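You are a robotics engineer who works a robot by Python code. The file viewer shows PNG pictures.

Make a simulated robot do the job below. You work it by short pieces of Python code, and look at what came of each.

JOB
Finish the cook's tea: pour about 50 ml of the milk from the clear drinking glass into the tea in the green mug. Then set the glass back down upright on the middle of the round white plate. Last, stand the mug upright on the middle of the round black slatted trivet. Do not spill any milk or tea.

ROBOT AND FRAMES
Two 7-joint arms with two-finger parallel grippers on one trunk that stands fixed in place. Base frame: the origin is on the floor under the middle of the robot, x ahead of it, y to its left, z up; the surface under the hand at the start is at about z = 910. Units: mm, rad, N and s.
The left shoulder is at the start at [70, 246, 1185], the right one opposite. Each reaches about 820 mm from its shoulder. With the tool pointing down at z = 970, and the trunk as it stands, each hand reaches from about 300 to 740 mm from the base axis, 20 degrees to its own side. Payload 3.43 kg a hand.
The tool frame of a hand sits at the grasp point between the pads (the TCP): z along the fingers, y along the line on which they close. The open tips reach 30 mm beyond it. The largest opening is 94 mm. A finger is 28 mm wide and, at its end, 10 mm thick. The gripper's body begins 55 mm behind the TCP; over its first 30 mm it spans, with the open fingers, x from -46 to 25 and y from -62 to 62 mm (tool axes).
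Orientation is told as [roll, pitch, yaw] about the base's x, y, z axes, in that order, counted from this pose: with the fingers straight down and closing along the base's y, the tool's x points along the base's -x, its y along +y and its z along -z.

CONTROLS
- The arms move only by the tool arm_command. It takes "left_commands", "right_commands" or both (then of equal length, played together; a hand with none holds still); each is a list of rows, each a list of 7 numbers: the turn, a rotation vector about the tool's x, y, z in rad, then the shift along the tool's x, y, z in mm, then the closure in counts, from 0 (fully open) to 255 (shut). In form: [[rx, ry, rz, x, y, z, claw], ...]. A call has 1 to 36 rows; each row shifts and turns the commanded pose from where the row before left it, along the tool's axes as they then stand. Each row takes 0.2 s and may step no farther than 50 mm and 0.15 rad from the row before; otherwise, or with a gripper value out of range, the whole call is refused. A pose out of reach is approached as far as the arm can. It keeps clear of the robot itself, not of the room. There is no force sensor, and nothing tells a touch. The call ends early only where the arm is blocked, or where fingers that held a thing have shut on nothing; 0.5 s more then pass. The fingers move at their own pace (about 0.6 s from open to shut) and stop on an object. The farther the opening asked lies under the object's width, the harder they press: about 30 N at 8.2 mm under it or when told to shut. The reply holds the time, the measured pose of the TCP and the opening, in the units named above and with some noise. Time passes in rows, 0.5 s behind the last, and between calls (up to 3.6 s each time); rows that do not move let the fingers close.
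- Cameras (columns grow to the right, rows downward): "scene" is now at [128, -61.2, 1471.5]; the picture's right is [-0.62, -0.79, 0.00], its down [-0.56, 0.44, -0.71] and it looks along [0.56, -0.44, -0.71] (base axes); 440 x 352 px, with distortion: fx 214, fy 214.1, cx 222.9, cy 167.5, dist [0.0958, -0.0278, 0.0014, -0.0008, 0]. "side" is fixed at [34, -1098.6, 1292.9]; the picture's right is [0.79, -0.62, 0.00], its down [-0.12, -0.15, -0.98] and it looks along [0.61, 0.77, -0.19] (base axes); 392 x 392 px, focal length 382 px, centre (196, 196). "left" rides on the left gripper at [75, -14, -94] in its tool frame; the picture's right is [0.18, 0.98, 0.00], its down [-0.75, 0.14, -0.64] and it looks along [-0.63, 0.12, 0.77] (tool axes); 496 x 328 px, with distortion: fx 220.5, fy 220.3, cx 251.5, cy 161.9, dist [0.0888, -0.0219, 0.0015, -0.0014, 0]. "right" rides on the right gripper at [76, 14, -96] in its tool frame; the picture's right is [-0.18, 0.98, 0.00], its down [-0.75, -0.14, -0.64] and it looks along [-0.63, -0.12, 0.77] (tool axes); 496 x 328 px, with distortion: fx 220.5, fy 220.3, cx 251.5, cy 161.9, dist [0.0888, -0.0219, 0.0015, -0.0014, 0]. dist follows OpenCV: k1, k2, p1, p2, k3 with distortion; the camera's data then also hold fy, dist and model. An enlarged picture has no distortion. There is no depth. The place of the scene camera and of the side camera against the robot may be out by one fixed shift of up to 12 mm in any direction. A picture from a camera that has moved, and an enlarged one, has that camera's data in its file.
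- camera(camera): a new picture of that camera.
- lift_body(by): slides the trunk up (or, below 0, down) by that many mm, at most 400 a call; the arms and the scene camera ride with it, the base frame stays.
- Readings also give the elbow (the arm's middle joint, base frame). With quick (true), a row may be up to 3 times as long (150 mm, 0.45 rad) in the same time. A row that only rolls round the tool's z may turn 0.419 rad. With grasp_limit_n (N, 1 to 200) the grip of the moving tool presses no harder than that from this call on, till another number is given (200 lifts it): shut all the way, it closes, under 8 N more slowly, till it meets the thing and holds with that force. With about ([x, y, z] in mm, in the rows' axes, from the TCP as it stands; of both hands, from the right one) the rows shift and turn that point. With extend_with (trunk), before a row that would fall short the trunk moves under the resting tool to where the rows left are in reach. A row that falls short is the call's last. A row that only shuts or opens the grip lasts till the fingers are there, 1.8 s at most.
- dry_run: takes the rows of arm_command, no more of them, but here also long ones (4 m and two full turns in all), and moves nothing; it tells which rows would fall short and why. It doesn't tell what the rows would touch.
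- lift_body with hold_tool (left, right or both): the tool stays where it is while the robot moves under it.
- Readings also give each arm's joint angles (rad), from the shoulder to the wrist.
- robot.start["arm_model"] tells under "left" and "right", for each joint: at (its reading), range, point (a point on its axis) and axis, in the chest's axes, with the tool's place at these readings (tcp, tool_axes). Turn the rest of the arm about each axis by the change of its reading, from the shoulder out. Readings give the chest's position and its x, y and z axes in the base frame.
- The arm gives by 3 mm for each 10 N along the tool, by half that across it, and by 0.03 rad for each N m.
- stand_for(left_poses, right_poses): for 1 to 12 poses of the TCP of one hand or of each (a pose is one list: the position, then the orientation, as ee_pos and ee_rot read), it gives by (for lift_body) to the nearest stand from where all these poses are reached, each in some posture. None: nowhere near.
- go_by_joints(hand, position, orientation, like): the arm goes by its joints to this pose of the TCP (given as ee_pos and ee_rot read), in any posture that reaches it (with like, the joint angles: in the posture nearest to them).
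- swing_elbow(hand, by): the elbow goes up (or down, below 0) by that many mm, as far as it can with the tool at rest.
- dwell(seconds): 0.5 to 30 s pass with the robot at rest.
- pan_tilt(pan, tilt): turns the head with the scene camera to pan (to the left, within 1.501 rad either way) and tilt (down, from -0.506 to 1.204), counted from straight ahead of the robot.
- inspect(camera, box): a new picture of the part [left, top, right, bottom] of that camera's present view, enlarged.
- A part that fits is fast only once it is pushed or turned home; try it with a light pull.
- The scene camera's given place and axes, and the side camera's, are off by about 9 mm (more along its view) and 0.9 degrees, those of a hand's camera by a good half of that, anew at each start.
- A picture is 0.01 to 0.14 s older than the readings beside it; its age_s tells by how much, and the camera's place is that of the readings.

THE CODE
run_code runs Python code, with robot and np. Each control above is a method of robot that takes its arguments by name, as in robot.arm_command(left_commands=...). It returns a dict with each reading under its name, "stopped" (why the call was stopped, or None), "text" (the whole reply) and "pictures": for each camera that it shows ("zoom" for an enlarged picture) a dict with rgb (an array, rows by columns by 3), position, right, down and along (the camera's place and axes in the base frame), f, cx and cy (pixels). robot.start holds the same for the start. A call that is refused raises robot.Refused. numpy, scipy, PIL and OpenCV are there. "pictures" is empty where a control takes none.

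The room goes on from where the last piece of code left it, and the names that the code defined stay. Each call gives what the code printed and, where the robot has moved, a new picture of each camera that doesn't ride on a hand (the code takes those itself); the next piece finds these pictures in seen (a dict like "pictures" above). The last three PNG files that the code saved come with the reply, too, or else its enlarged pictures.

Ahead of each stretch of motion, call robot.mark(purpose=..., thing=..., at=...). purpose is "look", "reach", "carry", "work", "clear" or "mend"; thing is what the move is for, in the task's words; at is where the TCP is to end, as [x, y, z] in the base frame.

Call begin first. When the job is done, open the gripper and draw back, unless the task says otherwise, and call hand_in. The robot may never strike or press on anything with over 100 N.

Request:
begin()

```text
The code runs in /workdir/runs/start0.
clock: 0.0
left_ee_pos: [422.0, -29.0, 1216.8]
left_ee_rot: [0.001, -0.003, 0.0]
left_width: 93.8
left_joint angles: [2.855, -0.131, 0.7, 1.494, 0.389, -1.606, 1.204]
left_elbow: [173.0, 193.6, 1451.9]
right_ee_pos: [356.2, -467.7, 1298.8]
right_ee_rot: [-0.002, -0.001, 0.001]
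right_width: 93.8
right_joint angles: [2.909, -0.241, -0.965, 1.632, 2.854, 1.911, 1.58]
right_elbow: [153.1, -202.6, 1462.0]
trunk travel left (down, up): [-765.0, 75.0]
chest position: [0.1, 0.0, 1185.4]
chest axes: [[1.0, 0.0002, -0.0001], [-0.0002, 1.0, 0.0001], [0.0001, -0.0001, 1.0]]
head pan, tilt: [-0.665, 0.784]
at 0 s; pictures: scene, side
```

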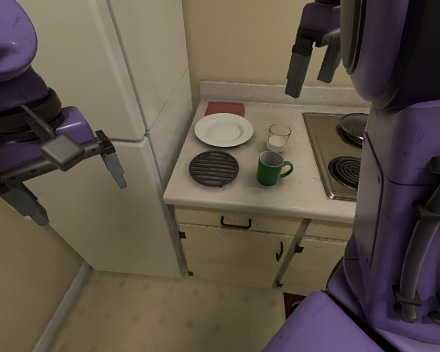

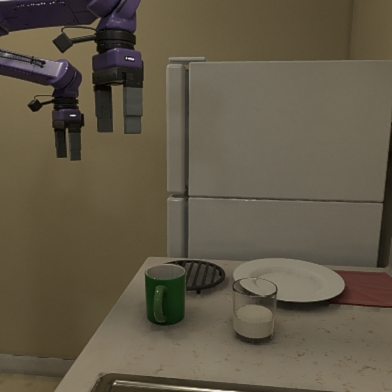

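```python
from PIL import Image
import json
print(robot.start.keys())
print(robot.start['text'])
print(json.dumps(robot.start['arm_model'],default=str))
for k,p in robot.start['pictures'].items():
    print(k,{a:b for a,b in p.items() if a!='rgb'})
z1=robot.inspect(camera='scene',box=[180,90,310,200])
z2=robot.inspect(camera='side',box=[130,240,360,360])
for z in (z1,z2):
    p=z['pictures']['zoom'];print({a:b for a,b in p.items() if a!='rgb'},p['rgb'].shape)
```

```text
dict_keys(['stopped', 'text', 'clock', 'left_ee_pos', 'left_ee_rot', 'left_width', 'left_joint angles', 'left_elbow', 'right_ee_pos', 'right_ee_rot', 'right_width', 'right_joint angles', 'right_elbow', 'trunk travel left (down, up)', 'chest position', 'chest axes', 'head pan, tilt', 'pictures', 'arm_model'])
clock: 0.0
left_ee_pos: [422.0, -29.0, 1216.8]
left_ee_rot: [0.001, -0.003, 0.0]
left_width: 93.8
left_joint angles: [2.855, -0.131, 0.7, 1.494, 0.389, -1.606, 1.204]
left_elbow: [173.0, 193.6, 1451.9]
right_ee_pos: [356.2, -467.7, 1298.8]
right_ee_rot: [-0.002, -0.001, 0.001]
right_width: 93.8
right_joint angles: [2.909, -0.241, -0.965, 1.632, 2.854, 1.911, 1.58]
right_elbow: [153.1, -202.6, 1462.0]
trunk travel left (down, up): [-765.0, 75.0]
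chest position: [0.1, 0.0, 1185.4]
chest axes: [[1.0, 0.0002, -0.0001], [-0.0002, 1.0, 0.0001], [0.0001, -0.0001, 1.0]]
head pan, tilt: [-0.665, 0.784]
{"left": {"at": [2.85518, -0.13073, 0.6997, 1.4947, 0.38956, -1.6064, 1.20375], "range": [[-1.15192, 2.96706], [-0.40143, 2.56563], [-2.56563, 2.56563], [0.03491, 2.51327], [-2.86234, 2.86234], [-2.86234, 2.86234], [-3.00197, 3.00197]], "point": [[69.9, 177.2, 0.1], [69.9, 246.4, 0.0], [94.2, 235.1, 82.7], [172.0, 189.8, 266.6], [256.7, 118.2, 271.6], [422.7, -28.9, 220.8], [422.7, -28.9, 165.8]], "axis": [[0.0, -1.0, 0.0001], [-0.9593, 0.0, 0.2823], [-0.2799, 0.1302, -0.9511], [0.6459, 0.7585, -0.0862], [-0.7295, 0.6466, 0.2232], [-0.8082, -0.311, 0.5001], [-0.0002, 0.0002, 1.0]], "slides": [false, false, false, false, false, false, false], "tcp": [422.7, -28.9, 30.8], "tool_axes": [[-1.0, -0.0004, -0.0002], [-0.0004, 1.0, -0.0002], [0.0002, -0.0002, -1.0]]}, "right": {"at": [2.90929, -0.2412, -0.96447, 1.63258, 2.85292, 1.91183, 1.57882], "range": [[-1.15192, 2.96706], [-0.40143, 2.56563], [-2.56563, 2.56563], [0.03491, 2.51327], [-2.86234, 2.86234], [-2.86234, 2.86234], [-3.00197, 3.00197]], "point": [[69.9, -176.9, 0.1], [69.9, -246.1, 0.1], [89.3, -225.4, 82.2], [152.4, -200.6, 275.5], [222.7, -281.8, 303.7], [355.7, -466.3, 304.1], [355.7, -466.3, 249.1]], "axis": [[0.0, -1.0, 0.0001], [0.9731, 0.0, -0.2302], [0.2235, 0.239, 0.9449], [0.7684, 0.5533, -0.3217], [0.5848, -0.8112, 0.0015], [0.8662, 0.0069, -0.4997], [0.0005, -0.0006, -1.0]], "slides": [false, false, false, false, false, false, false], "tcp": [355.8, -466.4, 114.1], "tool_axes": [[-1.0, -0.0003, -0.0005], [-0.0003, 1.0, -0.0006], [0.0005, -0.0006, -1.0]]}}
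scene {'position': array([ 128. ,  -61.2, 1471.5]), 'right': array([-0.6169, -0.787 ,  0.    ]), 'down': array([-0.5559,  0.4358, -0.7078]), 'along': array([ 0.5571, -0.4366, -0.7064]), 'f': 214.0, 'cx': 222.9, 'cy': 167.5, 'fy': 214.1, 'dist': array([ 0.0958, -0.0278,  0.0014, -0.0008,  0.    ]), 'model': 'radial', 'age_s': 0.089}
right {'position': array([ 279.3, -453.7, 1395.2]), 'right': array([ 1.825e-01,  9.832e-01, -5.000e-04]), 'down': array([ 0.7539, -0.1397,  0.642 ]), 'along': array([ 0.6311, -0.1175, -0.7667]), 'f': 220.5, 'cx': 251.5, 'cy': 161.9, 'fy': 220.3, 'dist': array([ 0.0888, -0.0219,  0.0015, -0.0014,  0.    ]), 'model': 'radial', 'age_s': 0.096}
left {'position': array([ 349. ,  -42.9, 1309.9]), 'right': array([-1.849e-01,  9.828e-01,  2.000e-04]), 'down': array([0.753 , 0.1414, 0.6426]), 'along': array([ 0.6315,  0.1189, -0.7662]), 'f': 220.5, 'cx': 251.5, 'cy': 161.9, 'fy': 220.3, 'dist': array([ 0.0888, -0.0219,  0.0015, -0.0014,  0.    ]), 'model': 'radial', 'age_s': 0.1}
side {'position': array([   34. , -1098.6,  1292.9]), 'right': array([ 0.7866, -0.6174,  0.    ]), 'down': array([-0.1188, -0.1513, -0.9813]), 'along': array([ 0.6059,  0.7719, -0.1924]), 'f': 381.8, 'cx': 196.0, 'cy': 196.0, 'age_s': 0.102}
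{'position': array([ 128. ,  -61.2, 1471.5]), 'right': array([-0.6169, -0.787 ,  0.    ]), 'down': array([-0.5559,  0.4358, -0.7078]), 'along': array([ 0.5571, -0.4366, -0.7064]), 'f': 688.6, 'cx': 150.6, 'cy': 246.6, 'age_s': 0.089} (351, 440, 3)
{'position': array([   34. , -1098.6,  1292.9]), 'right': array([ 0.7866, -0.6174,  0.    ]), 'down': array([-0.1188, -0.1513, -0.9813]), 'along': array([ 0.6059,  0.7719, -0.1924]), 'f': 650.7, 'cx': 112.5, 'cy': 57.9, 'age_s': 0.102} (392, 392, 3)
at 0 s; pictures: 002_zoom.png, 003_zoom.png
```

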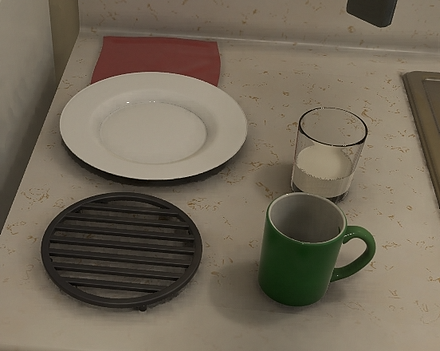

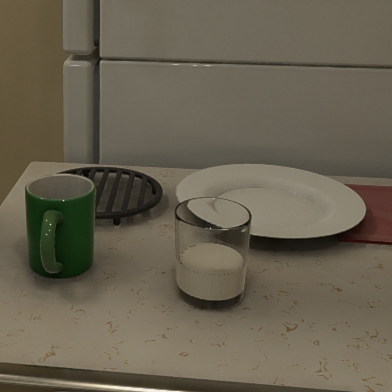

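```python
def save(p,name,scale=2):
    im=Image.fromarray(np.asarray(p['rgb']).astype(np.uint8))
    im=im.resize((im.width*scale,im.height*scale),Image.LANCZOS); im.save(name)
def meta(p): return {a:b for a,b in p.items() if a!='rgb'}
R0=robot.camera(camera='right')['pictures']['right']
L0=robot.camera(camera='left')['pictures']['left']
S0=robot.camera(camera='scene')['pictures']['scene']
save(R0,'r0.png');save(L0,'l0.png');save(S0,'s0.png')
```

```text
at 0 s; pictures: r0.png, l0.png, s0.png
```

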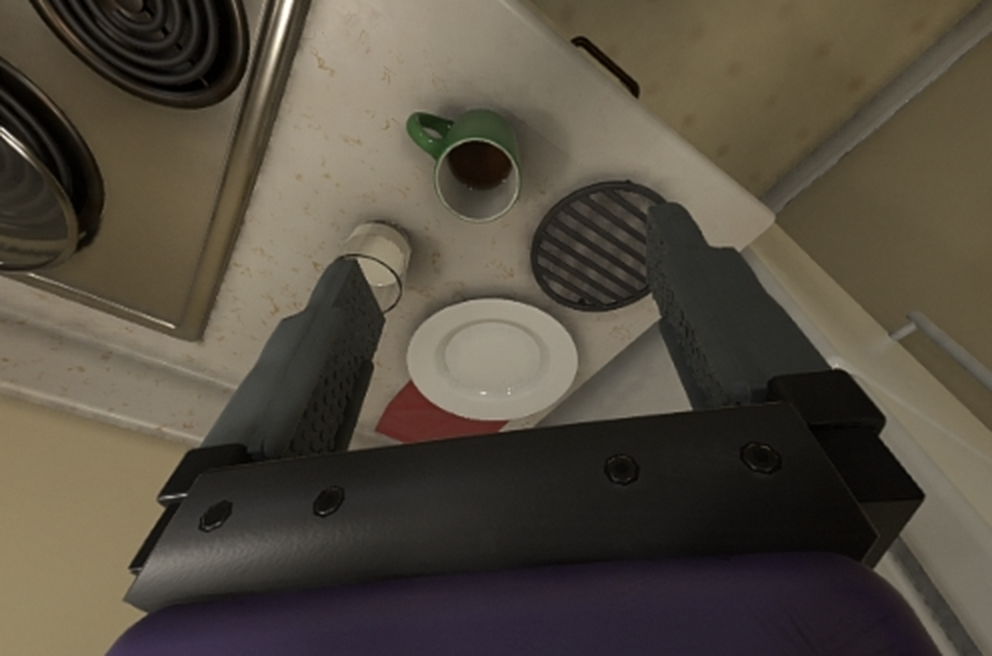

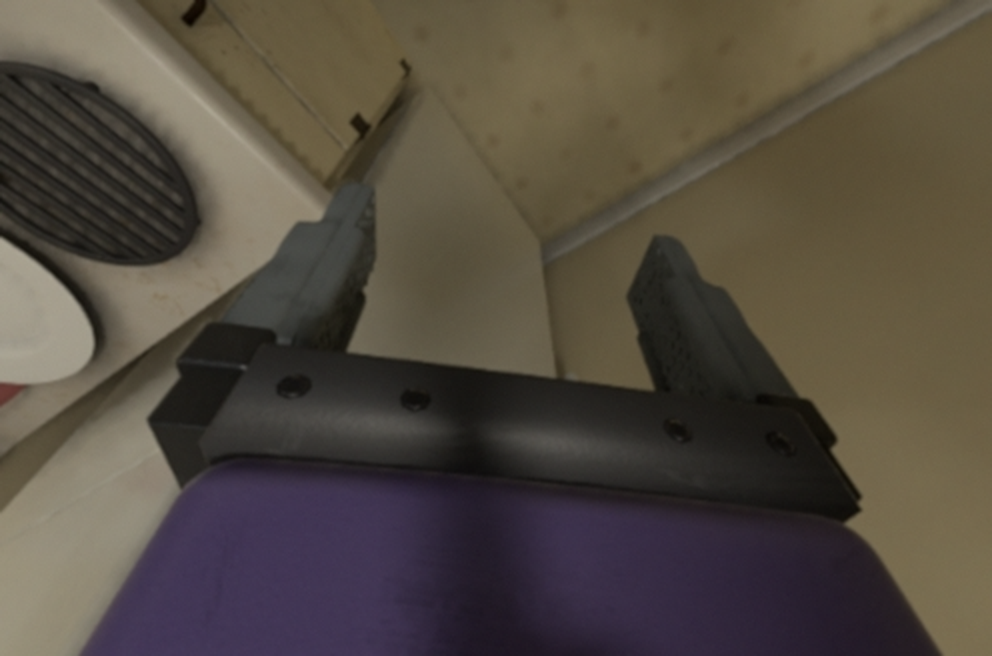

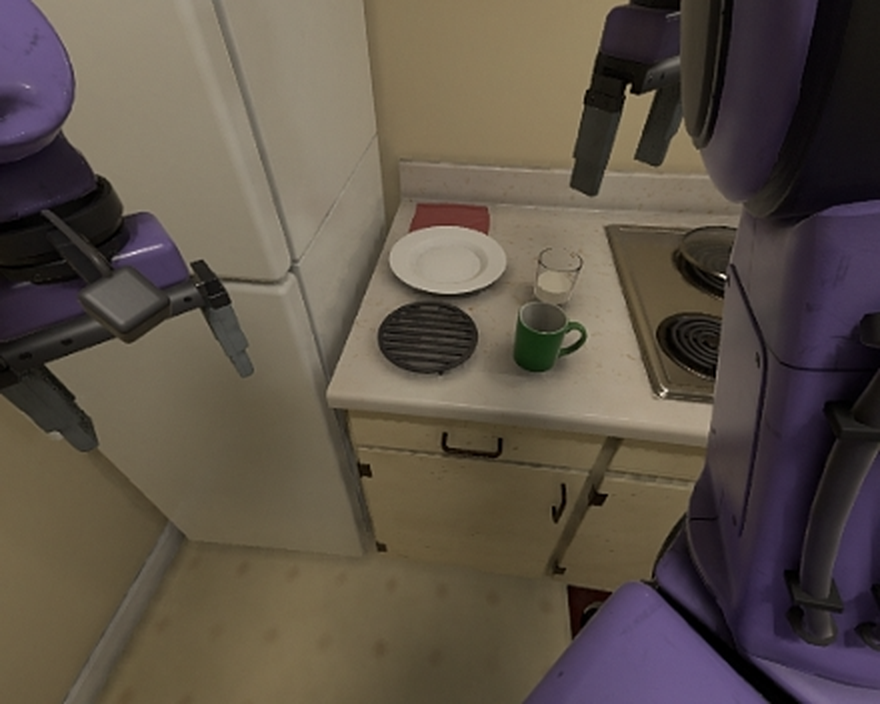

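```python
def zoom(cam,box,name,scale=2):
    p=robot.inspect(camera=cam,box=box)['pictures']['zoom']; save(p,name,scale); print(name,meta(p),p['rgb'].shape); return p
Zs_g=zoom('scene',[245,112,315,168],'zs_g.png')
Zd_g=zoom('side',[220,274,292,346],'zd_g.png')
Zr_g=zoom('right',[145,100,235,160],'zr_g.png')
```

```text
zs_g.png {'position': array([ 128. ,  -61.2, 1471.5]), 'right': array([-0.6169, -0.787 ,  0.    ]), 'down': array([-0.5559,  0.4358, -0.7078]), 'along': array([ 0.5571, -0.4366, -0.7064]), 'f': 1348.6, 'cx': -135.1, 'cy': 347.6, 'age_s': 0.089} (351, 440, 3)
zd_g.png {'position': array([   34. , -1098.6,  1292.9]), 'right': array([ 0.7866, -0.6174,  0.    ]), 'down': array([-0.1188, -0.1513, -0.9813]), 'along': array([ 0.6059,  0.7719, -0.1924]), 'f': 2078.7, 'cx': -130.7, 'cy': -424.7, 'age_s': 0.102} (392, 392, 3)
zr_g.png {'position': array([ 279.3, -453.7, 1395.2]), 'right': array([ 1.825e-01,  9.832e-01, -5.000e-04]), 'down': array([ 0.7539, -0.1397,  0.642 ]), 'along': array([ 0.6311, -0.1175, -0.7667]), 'f': 1198.2, 'cx': 575.9, 'cy': 334.5, 'age_s': 0.096} (324, 496, 3)
at 0 s; pictures: zs_g.png, zd_g.png, zr_g.png
```

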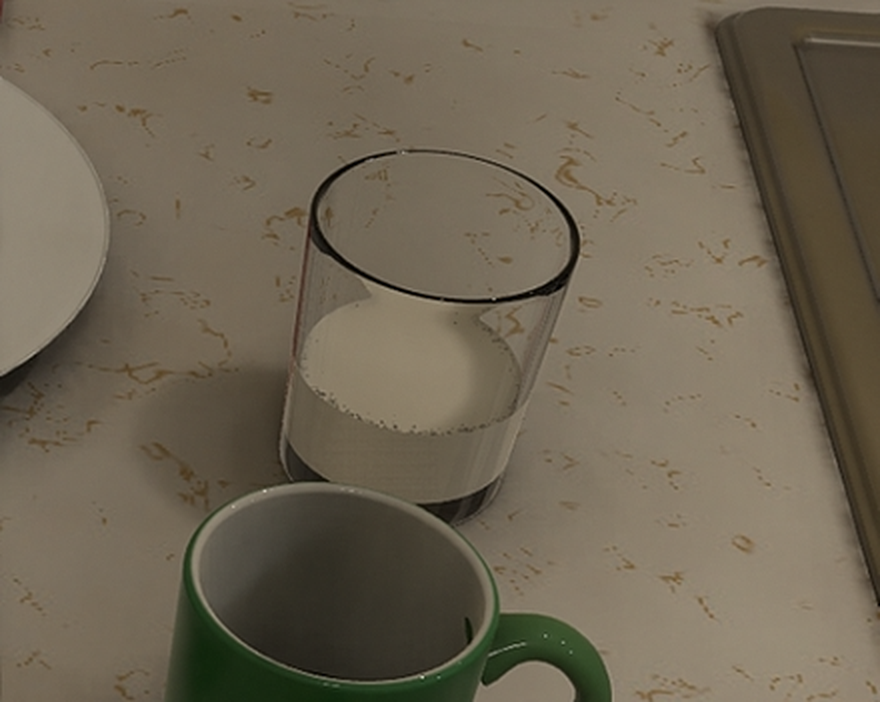

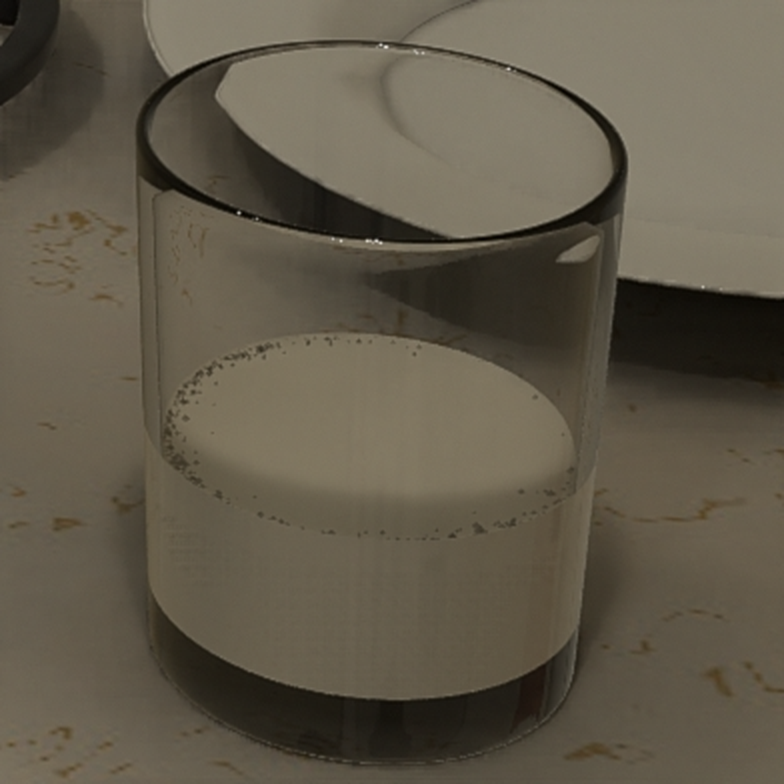

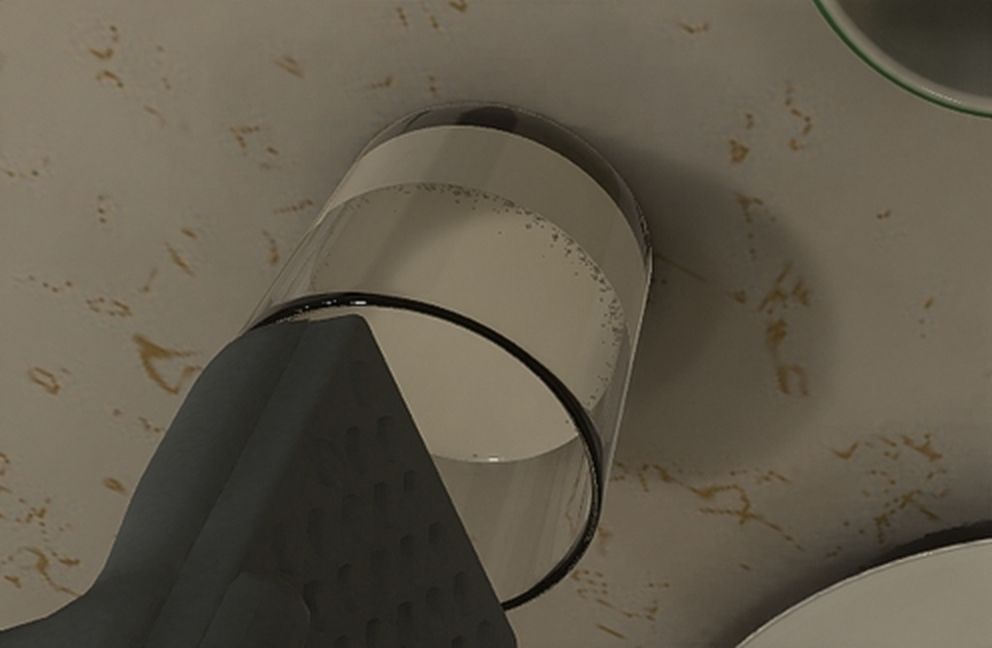

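```python
Zs_m=zoom('scene',[240,140,310,196],'zs_m.png')
Zd_m=zoom('side',[130,258,202,330],'zd_m.png')
Zr_m=zoom('right',[185,50,281,114],'zr_m.png')
```

```text
zs_m.png {'position': array([ 128. ,  -61.2, 1471.5]), 'right': array([-0.6169, -0.787 ,  0.    ]), 'down': array([-0.5559,  0.4358, -0.7078]), 'along': array([ 0.5571, -0.4366, -0.7064]), 'f': 1342.8, 'cx': -103.2, 'cy': 172.2, 'age_s': 0.089} (351, 440, 3)
zd_m.png {'position': array([   34. , -1098.6,  1292.9]), 'right': array([ 0.7866, -0.6174,  0.    ]), 'down': array([-0.1188, -0.1513, -0.9813]), 'along': array([ 0.6059,  0.7719, -0.1924]), 'f': 2078.7, 'cx': 359.3, 'cy': -337.6, 'age_s': 0.102} (392, 392, 3)
zr_m.png {'position': array([ 279.3, -453.7, 1395.2]), 'right': array([ 1.825e-01,  9.832e-01, -5.000e-04]), 'down': array([ 0.7539, -0.1397,  0.642 ]), 'along': array([ 0.6311, -0.1175, -0.7667]), 'f': 1145.3, 'cx': 342.1, 'cy': 570.7, 'age_s': 0.096} (324, 496, 3)
at 0 s; pictures: zs_m.png, zd_m.png, zr_m.png
```

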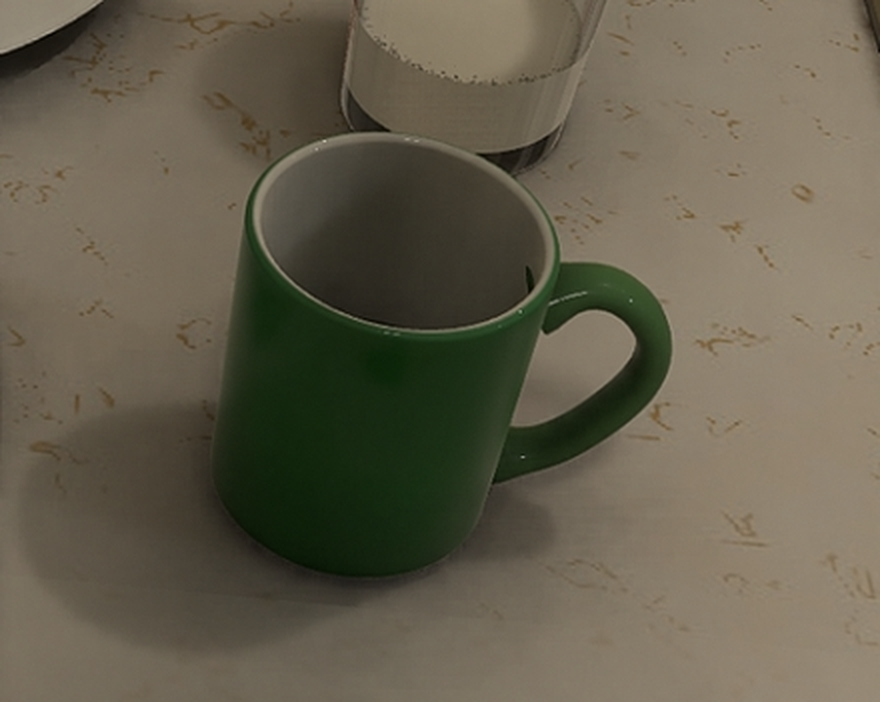

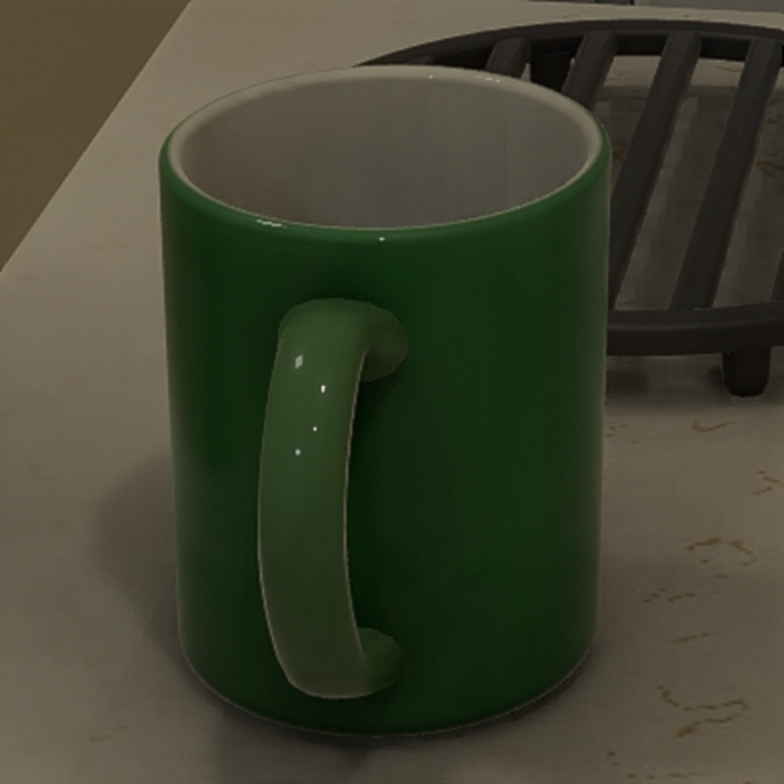

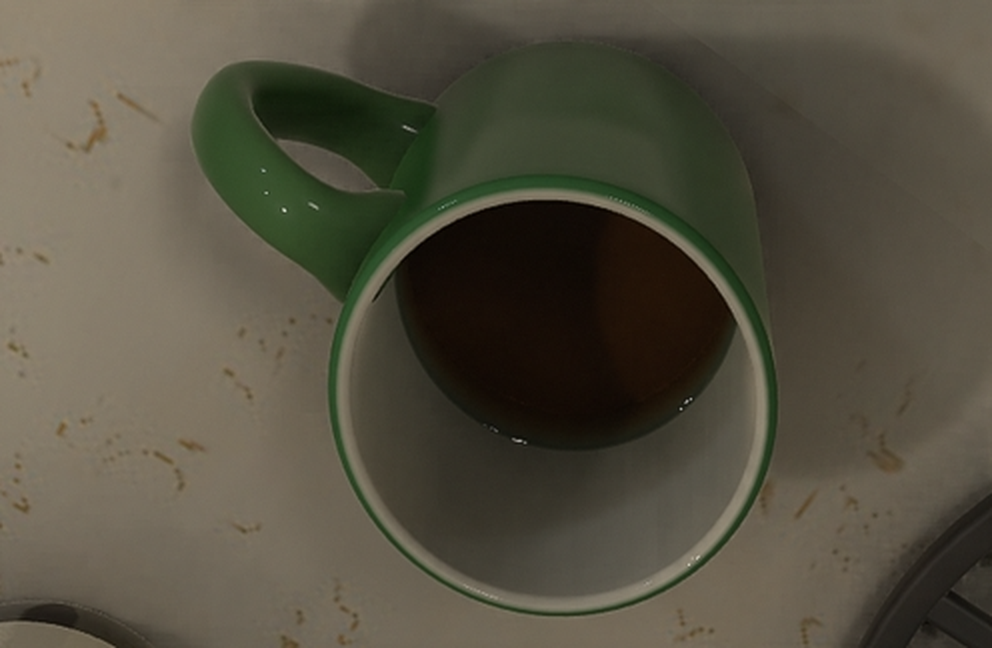

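```python
Zs_p=zoom('scene',[186,100,262,160],'zs_p.png')
Zd_p=zoom('side',[225,225,355,335],'zd_p.png')
Zr_p=zoom('right',[195,143,300,216],'zr_p.png')
```

```text
zs_p.png {'position': array([ 128. ,  -61.2, 1471.5]), 'right': array([-0.6169, -0.787 ,  0.    ]), 'down': array([-0.5559,  0.4358, -0.7078]), 'along': array([ 0.5571, -0.4366, -0.7064]), 'f': 1242.6, 'cx': 213.6, 'cy': 391.4, 'age_s': 0.089} (351, 440, 3)
zd_p.png {'position': array([   34. , -1098.6,  1292.9]), 'right': array([ 0.7866, -0.6174,  0.    ]), 'down': array([-0.1188, -0.1513, -0.9813]), 'along': array([ 0.6059,  0.7719, -0.1924]), 'f': 1151.3, 'cx': -87.4, 'cy': -57.3, 'age_s': 0.102} (392, 392, 3)
zr_p.png {'position': array([ 279.3, -453.7, 1395.2]), 'right': array([ 1.825e-01,  9.832e-01, -5.000e-04]), 'down': array([ 0.7539, -0.1397,  0.642 ]), 'along': array([ 0.6311, -0.1175, -0.7667]), 'f': 982.7, 'cx': 265.3, 'cy': 84.2, 'age_s': 0.096} (324, 496, 3)
at 0 s; pictures: zs_p.png, zd_p.png, zr_p.png
```

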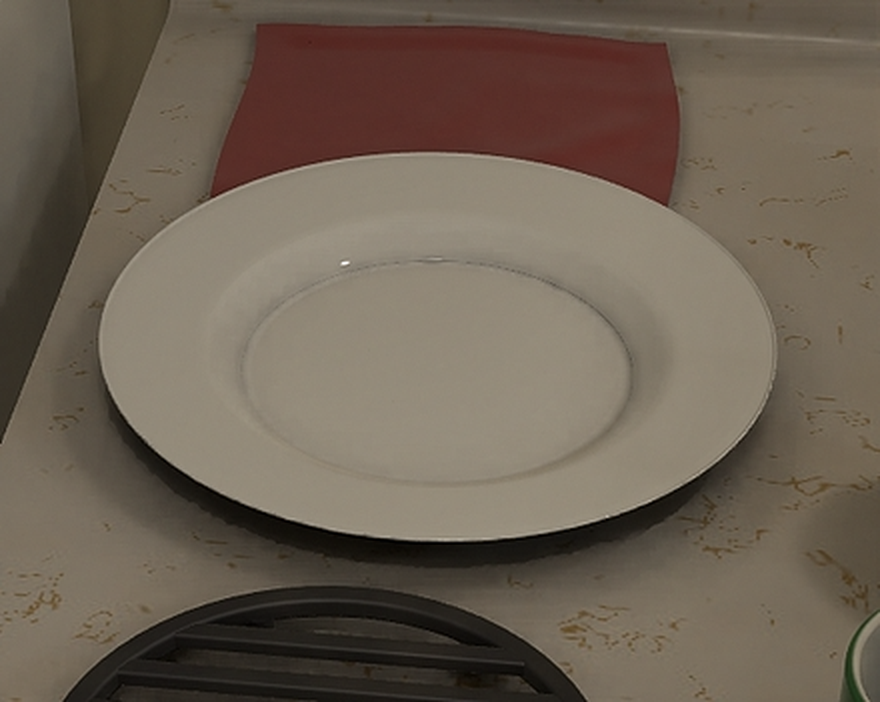

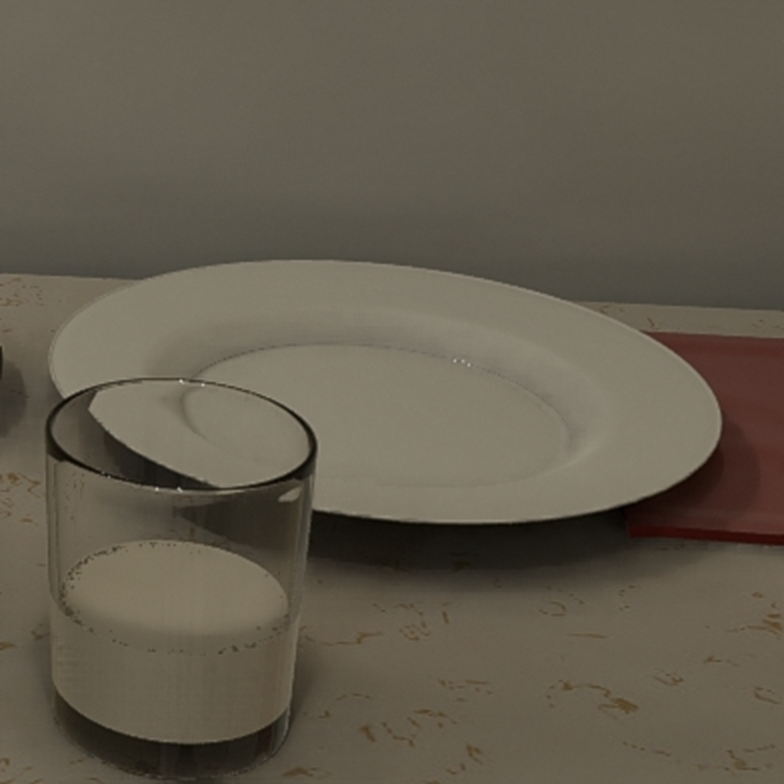

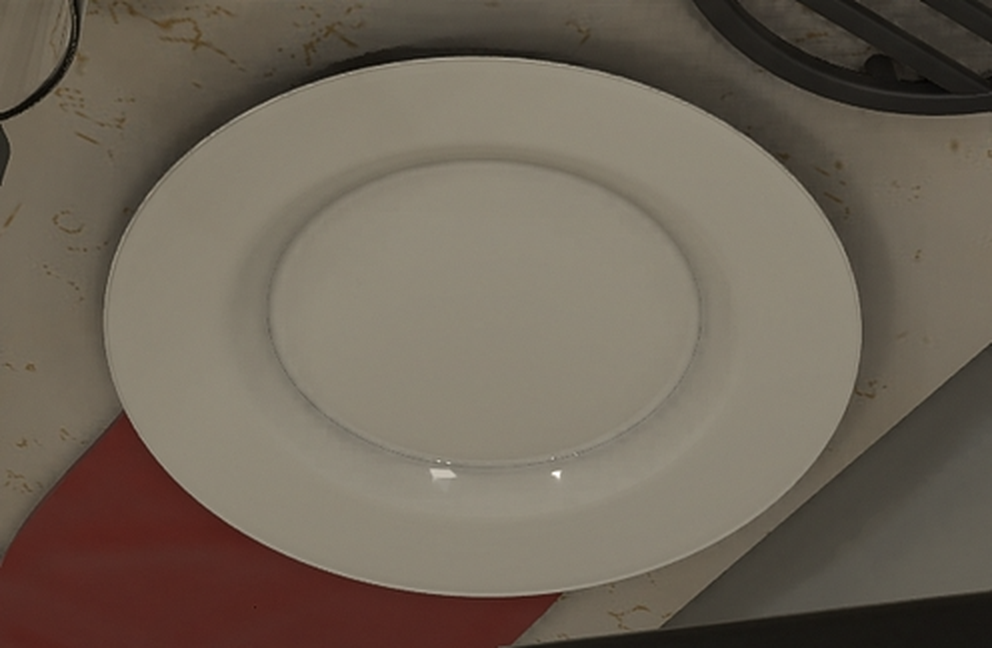

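```python
Zs_t=zoom('scene',[179,140,249,196],'zs_t.png')
Zd_t=zoom('side',[158,240,230,312],'zd_t.png')
Zr_t=zoom('right',[250,85,355,160],'zr_t.png')
```

```text
zs_t.png {'position': array([ 128. ,  -61.2, 1471.5]), 'right': array([-0.6169, -0.787 ,  0.    ]), 'down': array([-0.5559,  0.4358, -0.7078]), 'along': array([ 0.5571, -0.4366, -0.7064]), 'f': 1342.8, 'cx': 275.3, 'cy': 172.2, 'age_s': 0.089} (351, 440, 3)
zd_t.png {'position': array([   34. , -1098.6,  1292.9]), 'right': array([ 0.7866, -0.6174,  0.    ]), 'down': array([-0.1188, -0.1513, -0.9813]), 'along': array([ 0.6059,  0.7719, -0.1924]), 'f': 2078.7, 'cx': 206.9, 'cy': -239.6, 'age_s': 0.102} (392, 392, 3)
zr_t.png {'position': array([ 279.3, -453.7, 1395.2]), 'right': array([ 1.825e-01,  9.832e-01, -5.000e-04]), 'down': array([ 0.7539, -0.1397,  0.642 ]), 'along': array([ 0.6311, -0.1175, -0.7667]), 'f': 960.8, 'cx': 29.2, 'cy': 332.5, 'age_s': 0.096} (324, 496, 3)
at 0 s; pictures: zs_t.png, zd_t.png, zr_t.png
```

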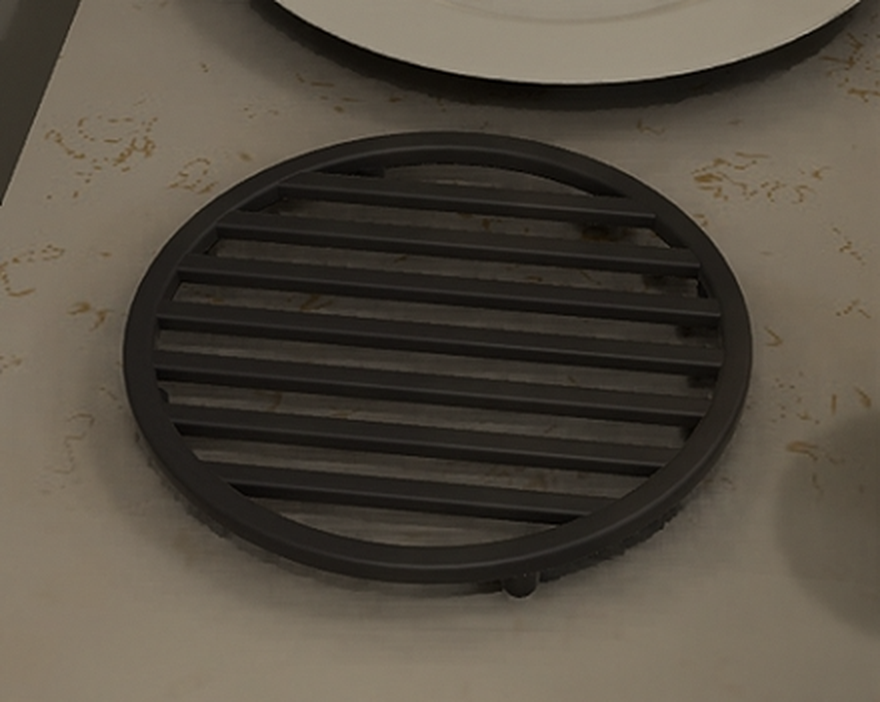

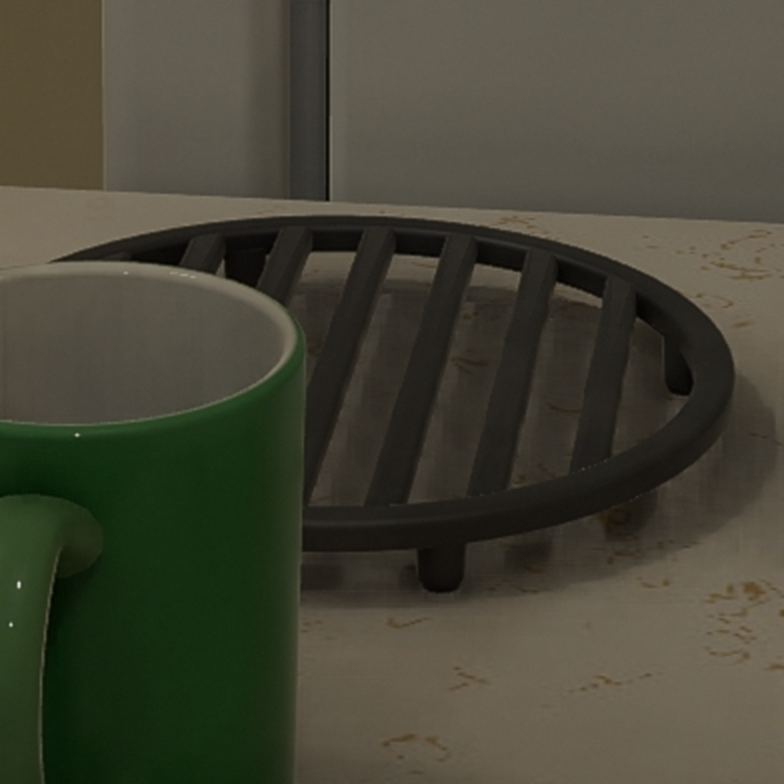

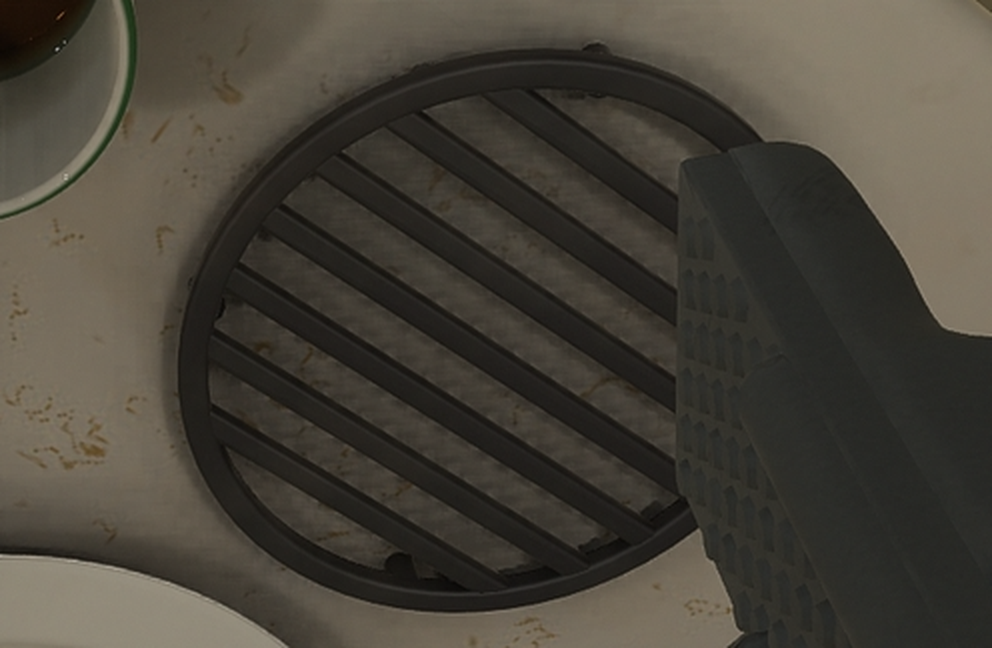

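```python
from scipy.optimize import least_squares
from scipy.spatial.transform import Rotation as Rot
import cv2
obs=[] # (circle, camname, pic, pts(2x))
def add(c,cam,p,pts): obs.append((c,cam,p,np.array(pts,float)/2))
add('g_rim','scene',Zs_g,[(311,215),(330,176),(410,150),(500,167),(560,205),(580,245),(480,303),(400,292),(340,262)])
add('g_rim','side',Zd_g,[(137,138),(180,75),(260,48),(350,41),(450,51),(540,80),(600,115),(628,162),(500,238),(420,243),(330,238),(240,216)])
add('g_rim','right',Zr_g,[(260,322),(350,292),(450,311),(530,358),(585,420),(604,490),(585,555),(510,608)])
add('g_bot','side',Zd_g,[(152,655),(190,708),(260,745),(380,765),(470,755),(540,722),(575,675)])
add('g_bot','right',Zr_g,[(400,117),(480,101),(560,122),(620,176),(650,240)])
add('g_bot','scene',Zs_g,[(282,465),(470,519),(500,492)])
add('m_rim','scene',Zs_m,[(253,215),(280,275),(340,316),(430,333),(500,318),(548,280),(556,245),(370,132),(470,153)])
add('m_rim','side',Zd_m,[(168,152),(200,196),(270,222),(370,229),(470,220),(560,190),(601,145),(570,102),(490,75),(400,66),(300,75),(220,103)])
add('m_rim','right',Zr_m,[(337,380),(370,270),(450,208),(540,189),(640,208),(720,272),(767,400),(740,510),(670,580),(560,609),(450,582),(370,500)])
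add('m_bot','scene',Zs_m,[(215,490),(250,543),(310,570),(370,577),(430,566),(475,530)])
add('m_bot','side',Zd_m,[(182,655),(230,703),(300,728),(380,735),(470,722),(550,688),(592,640)])
add('m_bot','right',Zr_m,[(450,92),(500,55),(580,41),(660,63),(720,115),(750,180)])
add('p_rim','scene',Zs_p,[(99,338),(130,265),(212,197),(320,162),(440,152),(560,167),(670,208),(750,278),(778,355),(740,440),(660,499),(560,531),(450,541),(330,531),(220,497),(130,423)])
add('p_rim','side',Zd_p,[(50,360),(90,303),(180,270),(300,260),(450,273),(570,301),(660,343),(722,420),(690,476),(620,508),(480,523),(340,514)])
add('p_rim','right',Zr_p,[(104,320),(135,215),(220,128),(340,73),(470,56),(600,72),(720,122),(820,215),(862,330),(830,435),(740,527),(620,582),(500,597),(360,580),(230,526),(135,432)])
add('p_well','scene',Zs_p,[(243,365),(280,303),(350,270),(440,260),(530,276),(600,316),(632,372),(600,440),(530,475),(450,484),(350,470),(275,425)])
add('p_well','right',Zr_p,[(268,315),(300,230),(380,174),(480,159),(580,176),(660,226),(701,320),(665,400),(580,453),(490,466),(400,452),(310,400)])
add('p_well','side',Zd_p,[(215,365),(300,345),(400,348),(500,375),(555,412),(570,445)])
add('t_rim','scene',Zs_t,[(124,350),(160,250),(250,175),(350,140),(450,131),(560,146),(660,192),(730,270),(752,345)])
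add('t_rim','side',Zd_t,[(100,248),(200,224),(340,215),(480,226),(600,257),(690,305),(733,370)])
add('t_rim','right',Zr_t,[(180,400),(215,505),(300,580),(440,611),(560,595),(660,552)])
def camR(p):
    M=np.array([p['right'],p['down'],p['along']]).T
    U,_,Vt=np.linalg.svd(M); return U@Vt
def corr(p,b):
    R=camR(p); return p['position']+R@b[:3], R@Rot.from_rotvec(b[3:6]).as_matrix()
def rays(p,pts,b=np.zeros(6)):
    pts=np.atleast_2d(np.array(pts,float))
    o,R=corr(p,b)
    if 'dist' in p:
        K=np.array([[p['f'],0,p['cx']],[0,p['fy'],p['cy']],[0,0,1]])
        n=cv2.undistortPoints(pts.reshape(-1,1,2),K,p['dist']).reshape(-1,2)
    else: n=(pts-[p['cx'],p['cy']])/p['f']
    d=np.c_[n,np.ones(len(n))]@R.T
    return o,d/np.linalg.norm(d,axis=1)[:,None]
def proj(p,X,b=np.zeros(6)):
    o,R=corr(p,b); c=(np.atleast_2d(X)-o)@R
    if 'dist' in p:
        K=np.array([[p['f'],0,p['cx']],[0,p['fy'],p['cy']],[0,0,1]])
        return cv2.projectPoints(c.reshape(-1,1,3),np.zeros(3),np.zeros(3),K,p['dist'])[0].reshape(-1,2)
    return c[:,:2]/c[:,2:]*p['f']+[p['cx'],p['cy']]
def onz(p,pts,z,b=np.zeros(6)):
    o,d=rays(p,pts,b); return o+d*((z-o[2])/d[:,2])[:,None]
def circres(p,pts,c,b):
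    # distance in mm perpendicular to the ray
    X=onz(p,pts,c[2],b); o,d=rays(p,pts,b)
    v=X[:,:2]-c[:2]; r=np.linalg.norm(v,axis=1); n=np.c_[v/r[:,None],np.zeros(len(r))]
    t=np.cross([0,0,1],n); m=np.cross(d,t); m/=np.linalg.norm(m,axis=1)[:,None]
    return (r-c[3])*np.abs((m*n).sum(1))
names=['g_rim','g_bot','m_rim','m_bot','p_rim','p_well','t_rim']
z0=dict(g_rim=1000,g_bot=911,m_rim=1010,m_bot=912,p_rim=932,p_well=916,t_rim=928)
x0=[]
for n in names:
    for o in obs:
        if o[0]==n:
            X=onz(o[2],o[3],z0[n]); s=least_squares(lambda c:np.linalg.norm(X[:,:2]-c[:2],axis=1)-c[2],[*X[:,:2].mean(0),40]).x
            print(n,o[1],s.round(1))
    x0+=[s[0],s[1],z0[n],abs(s[2])]
cams=['scene','side','right']
sig=dict(scene=(8,0.012),side=(8,0.012),right=(3,0.006))
def unpack(x):
    C={n:x[4*i:4*i+4] for i,n in enumerate(names)}; k=4*len(names)
    B={n:x[k+6*i:k+6*i+6] for i,n in enumerate(cams)}
    return C,B
def res(x):
    C,B=unpack(x); r=[]
    for c,cam,p,pts in obs: r+=list(circres(p,pts,C[c],B[cam])/0.4)
    for n in cams: r+=list(B[n][:3]/sig[n][0])+list(B[n][3:]/sig[n][1])
    for a,b in (('g_rim','g_bot'),('m_rim','m_bot'),('p_rim','p_well')): r+=list((C[a][:2]-C[b][:2])/0.3)
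    r+=[(C['g_bot'][2]-911)/1,(C['m_bot'][2]-912)/1.5]
    return np.array(r)
s=least_squares(res,np.r_[x0,np.zeros(18)],x_scale='jac')
C,B=unpack(s.x)
for n in names: print(n,C[n].round(1))
for n in cams: print(n,B[n].round(4))
print(np.sqrt(np.mean(s.fun**2)))
```

```text
g_rim scene [ 525.2 -644.3   39.1]
g_rim side [ 515.2 -657.1   39.5]
g_rim right [ 524.9 -652.4   39.7]
g_bot side [ 510.8 -660.2   35.6]
g_bot right [ 524.4 -651.9   34.7]
g_bot scene [ 524.  -642.7   36. ]
m_rim scene [ 429.  -494.    37.7]
m_rim side [ 414.9 -518.1   37.5]
m_rim right [ 430.  -505.1   37.4]
m_bot scene [ 432.9 -497.6   38.5]
m_bot side [ 420.  -508.7   37.8]
m_bot right [ 432.2 -504.5   36.8]
p_rim scene [ 741.5 -546.8  126.6]
p_rim side [ 726.4 -564.7  126.8]
p_rim right [ 740.  -555.9  126.1]
p_well scene [ 740.  -546.1   73. ]
p_well right [ 738.4 -555.    73.1]
p_well side [ 723.2 -567.1   73.3]
t_rim scene [ 580.4 -374.1   90. ]
t_rim side [ 563.7 -393.2   89.6]
t_rim right [ 579.1 -386.5   87.6]
g_rim [ 520.2 -654.7 1000.6   39.3]
g_bot [ 519.8 -655.   910.6   35.2]
m_rim [ 427.9 -508.1 1005.1   37.9]
m_bot [ 427.7 -507.8  913.    37.5]
p_rim [ 734.6 -559.2  931.2  125.9]
p_well [ 734.4 -559.2  914.    73.1]
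t_rim [ 574.8 -388.1  925.5   88.9]
scene [ 4.07030e+00  4.74630e+00  1.17895e+01  7.50000e-03  1.23000e-02
 -1.09000e-02]
side [ 3.02490e+00  2.29480e+00  1.65268e+01  1.00000e-03  7.00000e-04
 -4.70000e-03]
right [-9.3820e-01 -6.2600e-02 -2.6712e+00  5.8000e-03 -5.1000e-03 -3.0000e-04]
1.0157799603094593
at 0 s; pictures: none, as the robot has not moved
```

```python
def tri(lst):
    A=np.zeros((3,3));bb=np.zeros(3);L=[]
    for cam,p,pt in lst:
        o,d=rays(p,[pt],B[cam]);d=d[0];M=np.eye(3)-np.outer(d,d);A+=M;bb+=M@o;L.append((o,M))
    X=np.linalg.solve(A,bb);return X.round(1),[round(float(np.linalg.norm(M@(X-o))),1) for o,M in L]
h=lambda *a:np.array(a)/2
print('foot',tri([('scene',Zs_t,h(520,588)),('right',Zr_t,h(597,53))]))
print('foot side',onz(Zd_t,[h(440,585)],910,B['side']))
# handle plane
mc=C['m_rim'][:2]
for az in (-124,-128,-132,-136):
    a=np.radians(az);e=np.array([np.cos(a),np.sin(a),0]);n=np.array([-e[1],e[0],0])
    out=[]
    for cam,p,pts in (('scene',Zs_m,[(585,285),(630,295),(654,345),(630,400),(570,440),(510,455)]),('right',Zr_m,[(340,240),(270,195),(222,130),(270,85)])):
        o,d=rays(p,np.array(pts)/2,B[cam]);t=((np.r_[mc,0]-o)@n)/(d@n);X=o+d*t[:,None]
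        out.append(np.c_[(X-np.r_[mc,0])@e,X[:,2]].round(0).tolist())
    print(az,out, proj(Zd_m,np.r_[mc,972]+e*84,B['side'])*2)
# counter edges, fridge, stove
U=np.array([0.787,-0.617,0]);V=np.array([0.617,0.787,0])
for nm,pt in dict(fl=(330,395),fr=(700,432),bl=(402,200),stove_fl=(657,398),stove_bl=(606,226),pan=(680,250)).items():
    X=onz(S0,[h(*pt)],910,B['scene'])[0];print(nm,X.round(0),round(X@U),round(X@V))
def fitz(cam,p,pts,cxy,r):
    pts=np.array(pts)/2
    return least_squares(lambda z:circres(p,pts,np.r_[cxy,z[0],r],B[cam]),[950]).x[0]
def fitzr(cam,p,pts,cxy):
    pts=np.array(pts)/2
    return least_squares(lambda z:circres(p,pts,np.r_[cxy,z],B[cam]),[950,35]).x
gc=C['g_rim'][:2]
print('milk top near',fitz('side',Zd_g,[(200,492),(270,520),(350,535),(420,539),(500,528),(560,500)],gc,37.7))
print('milk bot near',fitz('side',Zd_g,[(180,625),(250,673),(330,695),(400,700),(480,690),(550,658)],gc,36.8))
print('milk top far',fitzr('side',Zd_g,[(164,435),(200,375),(270,343),(360,333),(450,347),(530,386),(576,450)],gc))
print('milk far right cam',[fitz('right',Zr_g,[(430,453),(490,462),(540,456),(580,436)],gc,r) for r in (34,34.5,35)])
print('tea',fitzr('right',Zr_m,[(398,290),(420,360),(480,422),(570,450),(650,432),(710,380),(735,325)],mc))
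help(robot.dry_run)
```

```text
foot (array([ 494.9, -355.5,  911.3]), [0.1, 0.1])
foot side [[ 542.59677992 -466.79307654  910.        ]]
-124 [[[52.0, 983.0], [65.0, 979.0], [76.0, 960.0], [75.0, 939.0], [62.0, 924.0], [46.0, 918.0]], [[44.0, 968.0], [58.0, 961.0], [71.0, 939.0], [67.0, 902.0]]] [[382.9315279  545.68840091]]
-128 [[[51.0, 986.0], [63.0, 983.0], [74.0, 965.0], [72.0, 944.0], [60.0, 928.0], [44.0, 922.0]], [[44.0, 977.0], [58.0, 972.0], [70.0, 953.0], [66.0, 917.0]]] [[345.74364532 546.18460653]]
-132 [[[49.0, 990.0], [61.0, 987.0], [72.0, 970.0], [70.0, 949.0], [58.0, 932.0], [43.0, 925.0]], [[44.0, 985.0], [58.0, 983.0], [70.0, 967.0], [66.0, 931.0]]] [[308.77655455 545.43870391]]
-136 [[[48.0, 993.0], [60.0, 991.0], [70.0, 974.0], [69.0, 954.0], [57.0, 936.0], [42.0, 928.0]], [[44.0, 994.0], [58.0, 995.0], [70.0, 981.0], [66.0, 946.0]]] [[272.27763479 543.45672913]]
fl [ 568. -191.  910.] 565 201
fr [ 179. -592.  910.] 506 -356
bl [1036. -643.  910.] 1212 133
stove_fl [ 251. -599.  910.] 566 -317
stove_bl [ 626. -968.  910.] 1090 -375
pan [  459. -1011.   910.] 985 -512
milk top near 950.7931135469331
milk bot near 922.9280788446385
milk top far [948.80237708  33.61651733]
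milk far right cam [np.float64(950.3795573464129), np.float64(949.5691815380628), np.float64(948.760921888434)]
tea [941.48310137  33.87909302]
Help on function call in module __main__:

call(**given)
at 0 s; pictures: none, as the robot has not moved
```

```python
AM=robot.start['arm_model']['right']
q0=np.array(AM['at']);PT=np.array(AM['point']);AX=np.array(AM['axis']);AX/=np.linalg.norm(AX,axis=1)[:,None]
RNG=np.array(AM['range']);chest=np.array([0.1,0,1185.4])
Rt0=np.array(AM['tool_axes']).T
def fk(q,ch=None):
    ch=chest if ch is None else ch
    R=np.eye(3);t=np.zeros(3);pts=[]
    for i in range(7):
        pts.append(R@PT[i]+t+ch)
        Ri=Rot.from_rotvec(AX[i]*(q[i]-q0[i])).as_matrix()
        t=t+R@(PT[i]-Ri@PT[i]);R=R@Ri
    return R@np.array(AM['tcp'])+t+ch,R@Rt0,np.array(pts)
RD=np.diag([-1.,1,-1])
def R_of(rpy): return Rot.from_euler('xyz',rpy).as_matrix()@RD
def rpy_of(R): return Rot.from_matrix(R@RD).as_euler('xyz')
def Rside(psi,phi):
    psi,phi=np.radians([psi,phi])
    z=np.array([np.cos(psi)*np.cos(phi),np.sin(psi)*np.cos(phi),-np.sin(phi)])
    y=np.array([np.sin(psi),-np.cos(psi),0]);return np.c_[np.cross(y,z),y,z]
def rows_of(p,R,poses):
    rows=[]
    for p1,R1,c in poses:
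        rows.append([*map(float,Rot.from_matrix(R.T@R1).as_rotvec()),*map(float,R.T@(p1-p)),float(c)]);p,R=p1,R1
    return rows
st=robot.start
p_now=np.array(st['right_ee_pos']);R_now=R_of(st['right_ee_rot'])
print(fk(np.array(st['right_joint angles']))[0])
for a in (0.035,0.2,0.4,0.6,0.8,1.0):
    q=q0.copy();q[3]=a;P=fk(q)[2];print(a,np.linalg.norm(P[5]-P[1]))
Rg=Rside(12,25);pg=np.array([520,-655,952.])
for sgn in (1,-1):
    Rm=Rot.from_euler('z',sgn*np.pi/2).as_matrix()@RD
    Rm=Rot.from_euler('y',-0.5).as_matrix()@Rm
    d=robot.dry_run(right_commands=rows_of(p_now,R_now,[(np.array([400,-580,1170.]),Rm,0),(pg-Rg[:,2]*110,Rg,0),(pg,Rg,0)]))
    print({k:v for k,v in d.items()})
```

```text
[ 356.06702518 -466.61570512 1299.62045523]
0.035 624.9580069047951
0.2 626.8387596434579
0.4 623.4319271911206
0.6 613.8284367684421
0.8 598.1258019751497
1.0 576.4836895979614
{'stopped': None, 'text': 'right hand would fall short: row 1, 2, 3 (row 1: joint 1, 5 at its end (1 is at the shoulder); short by 159.0 mm and 1.466 rad; another posture of the arm reaches the last pose; with extend_with the robot looks for a place from which the rows are in reach)', 'right hand would fall short': 'row 1, 2, 3 (row 1: joint 1, 5 at its end (1 is at the shoulder); short by 159.0 mm and 1.466 rad; another posture of the arm reaches the last pose; with extend_with the robot looks for a place from which the rows are in reach)', 'pictures': {}}
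{'stopped': None, 'text': 'right hand would fall short: row 1, 2, 3 (row 1: joint 1, 5 at its end (1 is at the shoulder); short by 154.0 mm and 1.431 rad; another posture of the arm reaches the last pose; with extend_with the robot looks for a place from which the rows are in reach)', 'right hand would fall short': 'row 1, 2, 3 (row 1: joint 1, 5 at its end (1 is at the shoulder); short by 154.0 mm and 1.431 rad; another posture of the arm reaches the last pose; with extend_with the robot looks for a place from which the rows are in reach)', 'pictures': {}}
at 0 s; pictures: scene, side
```

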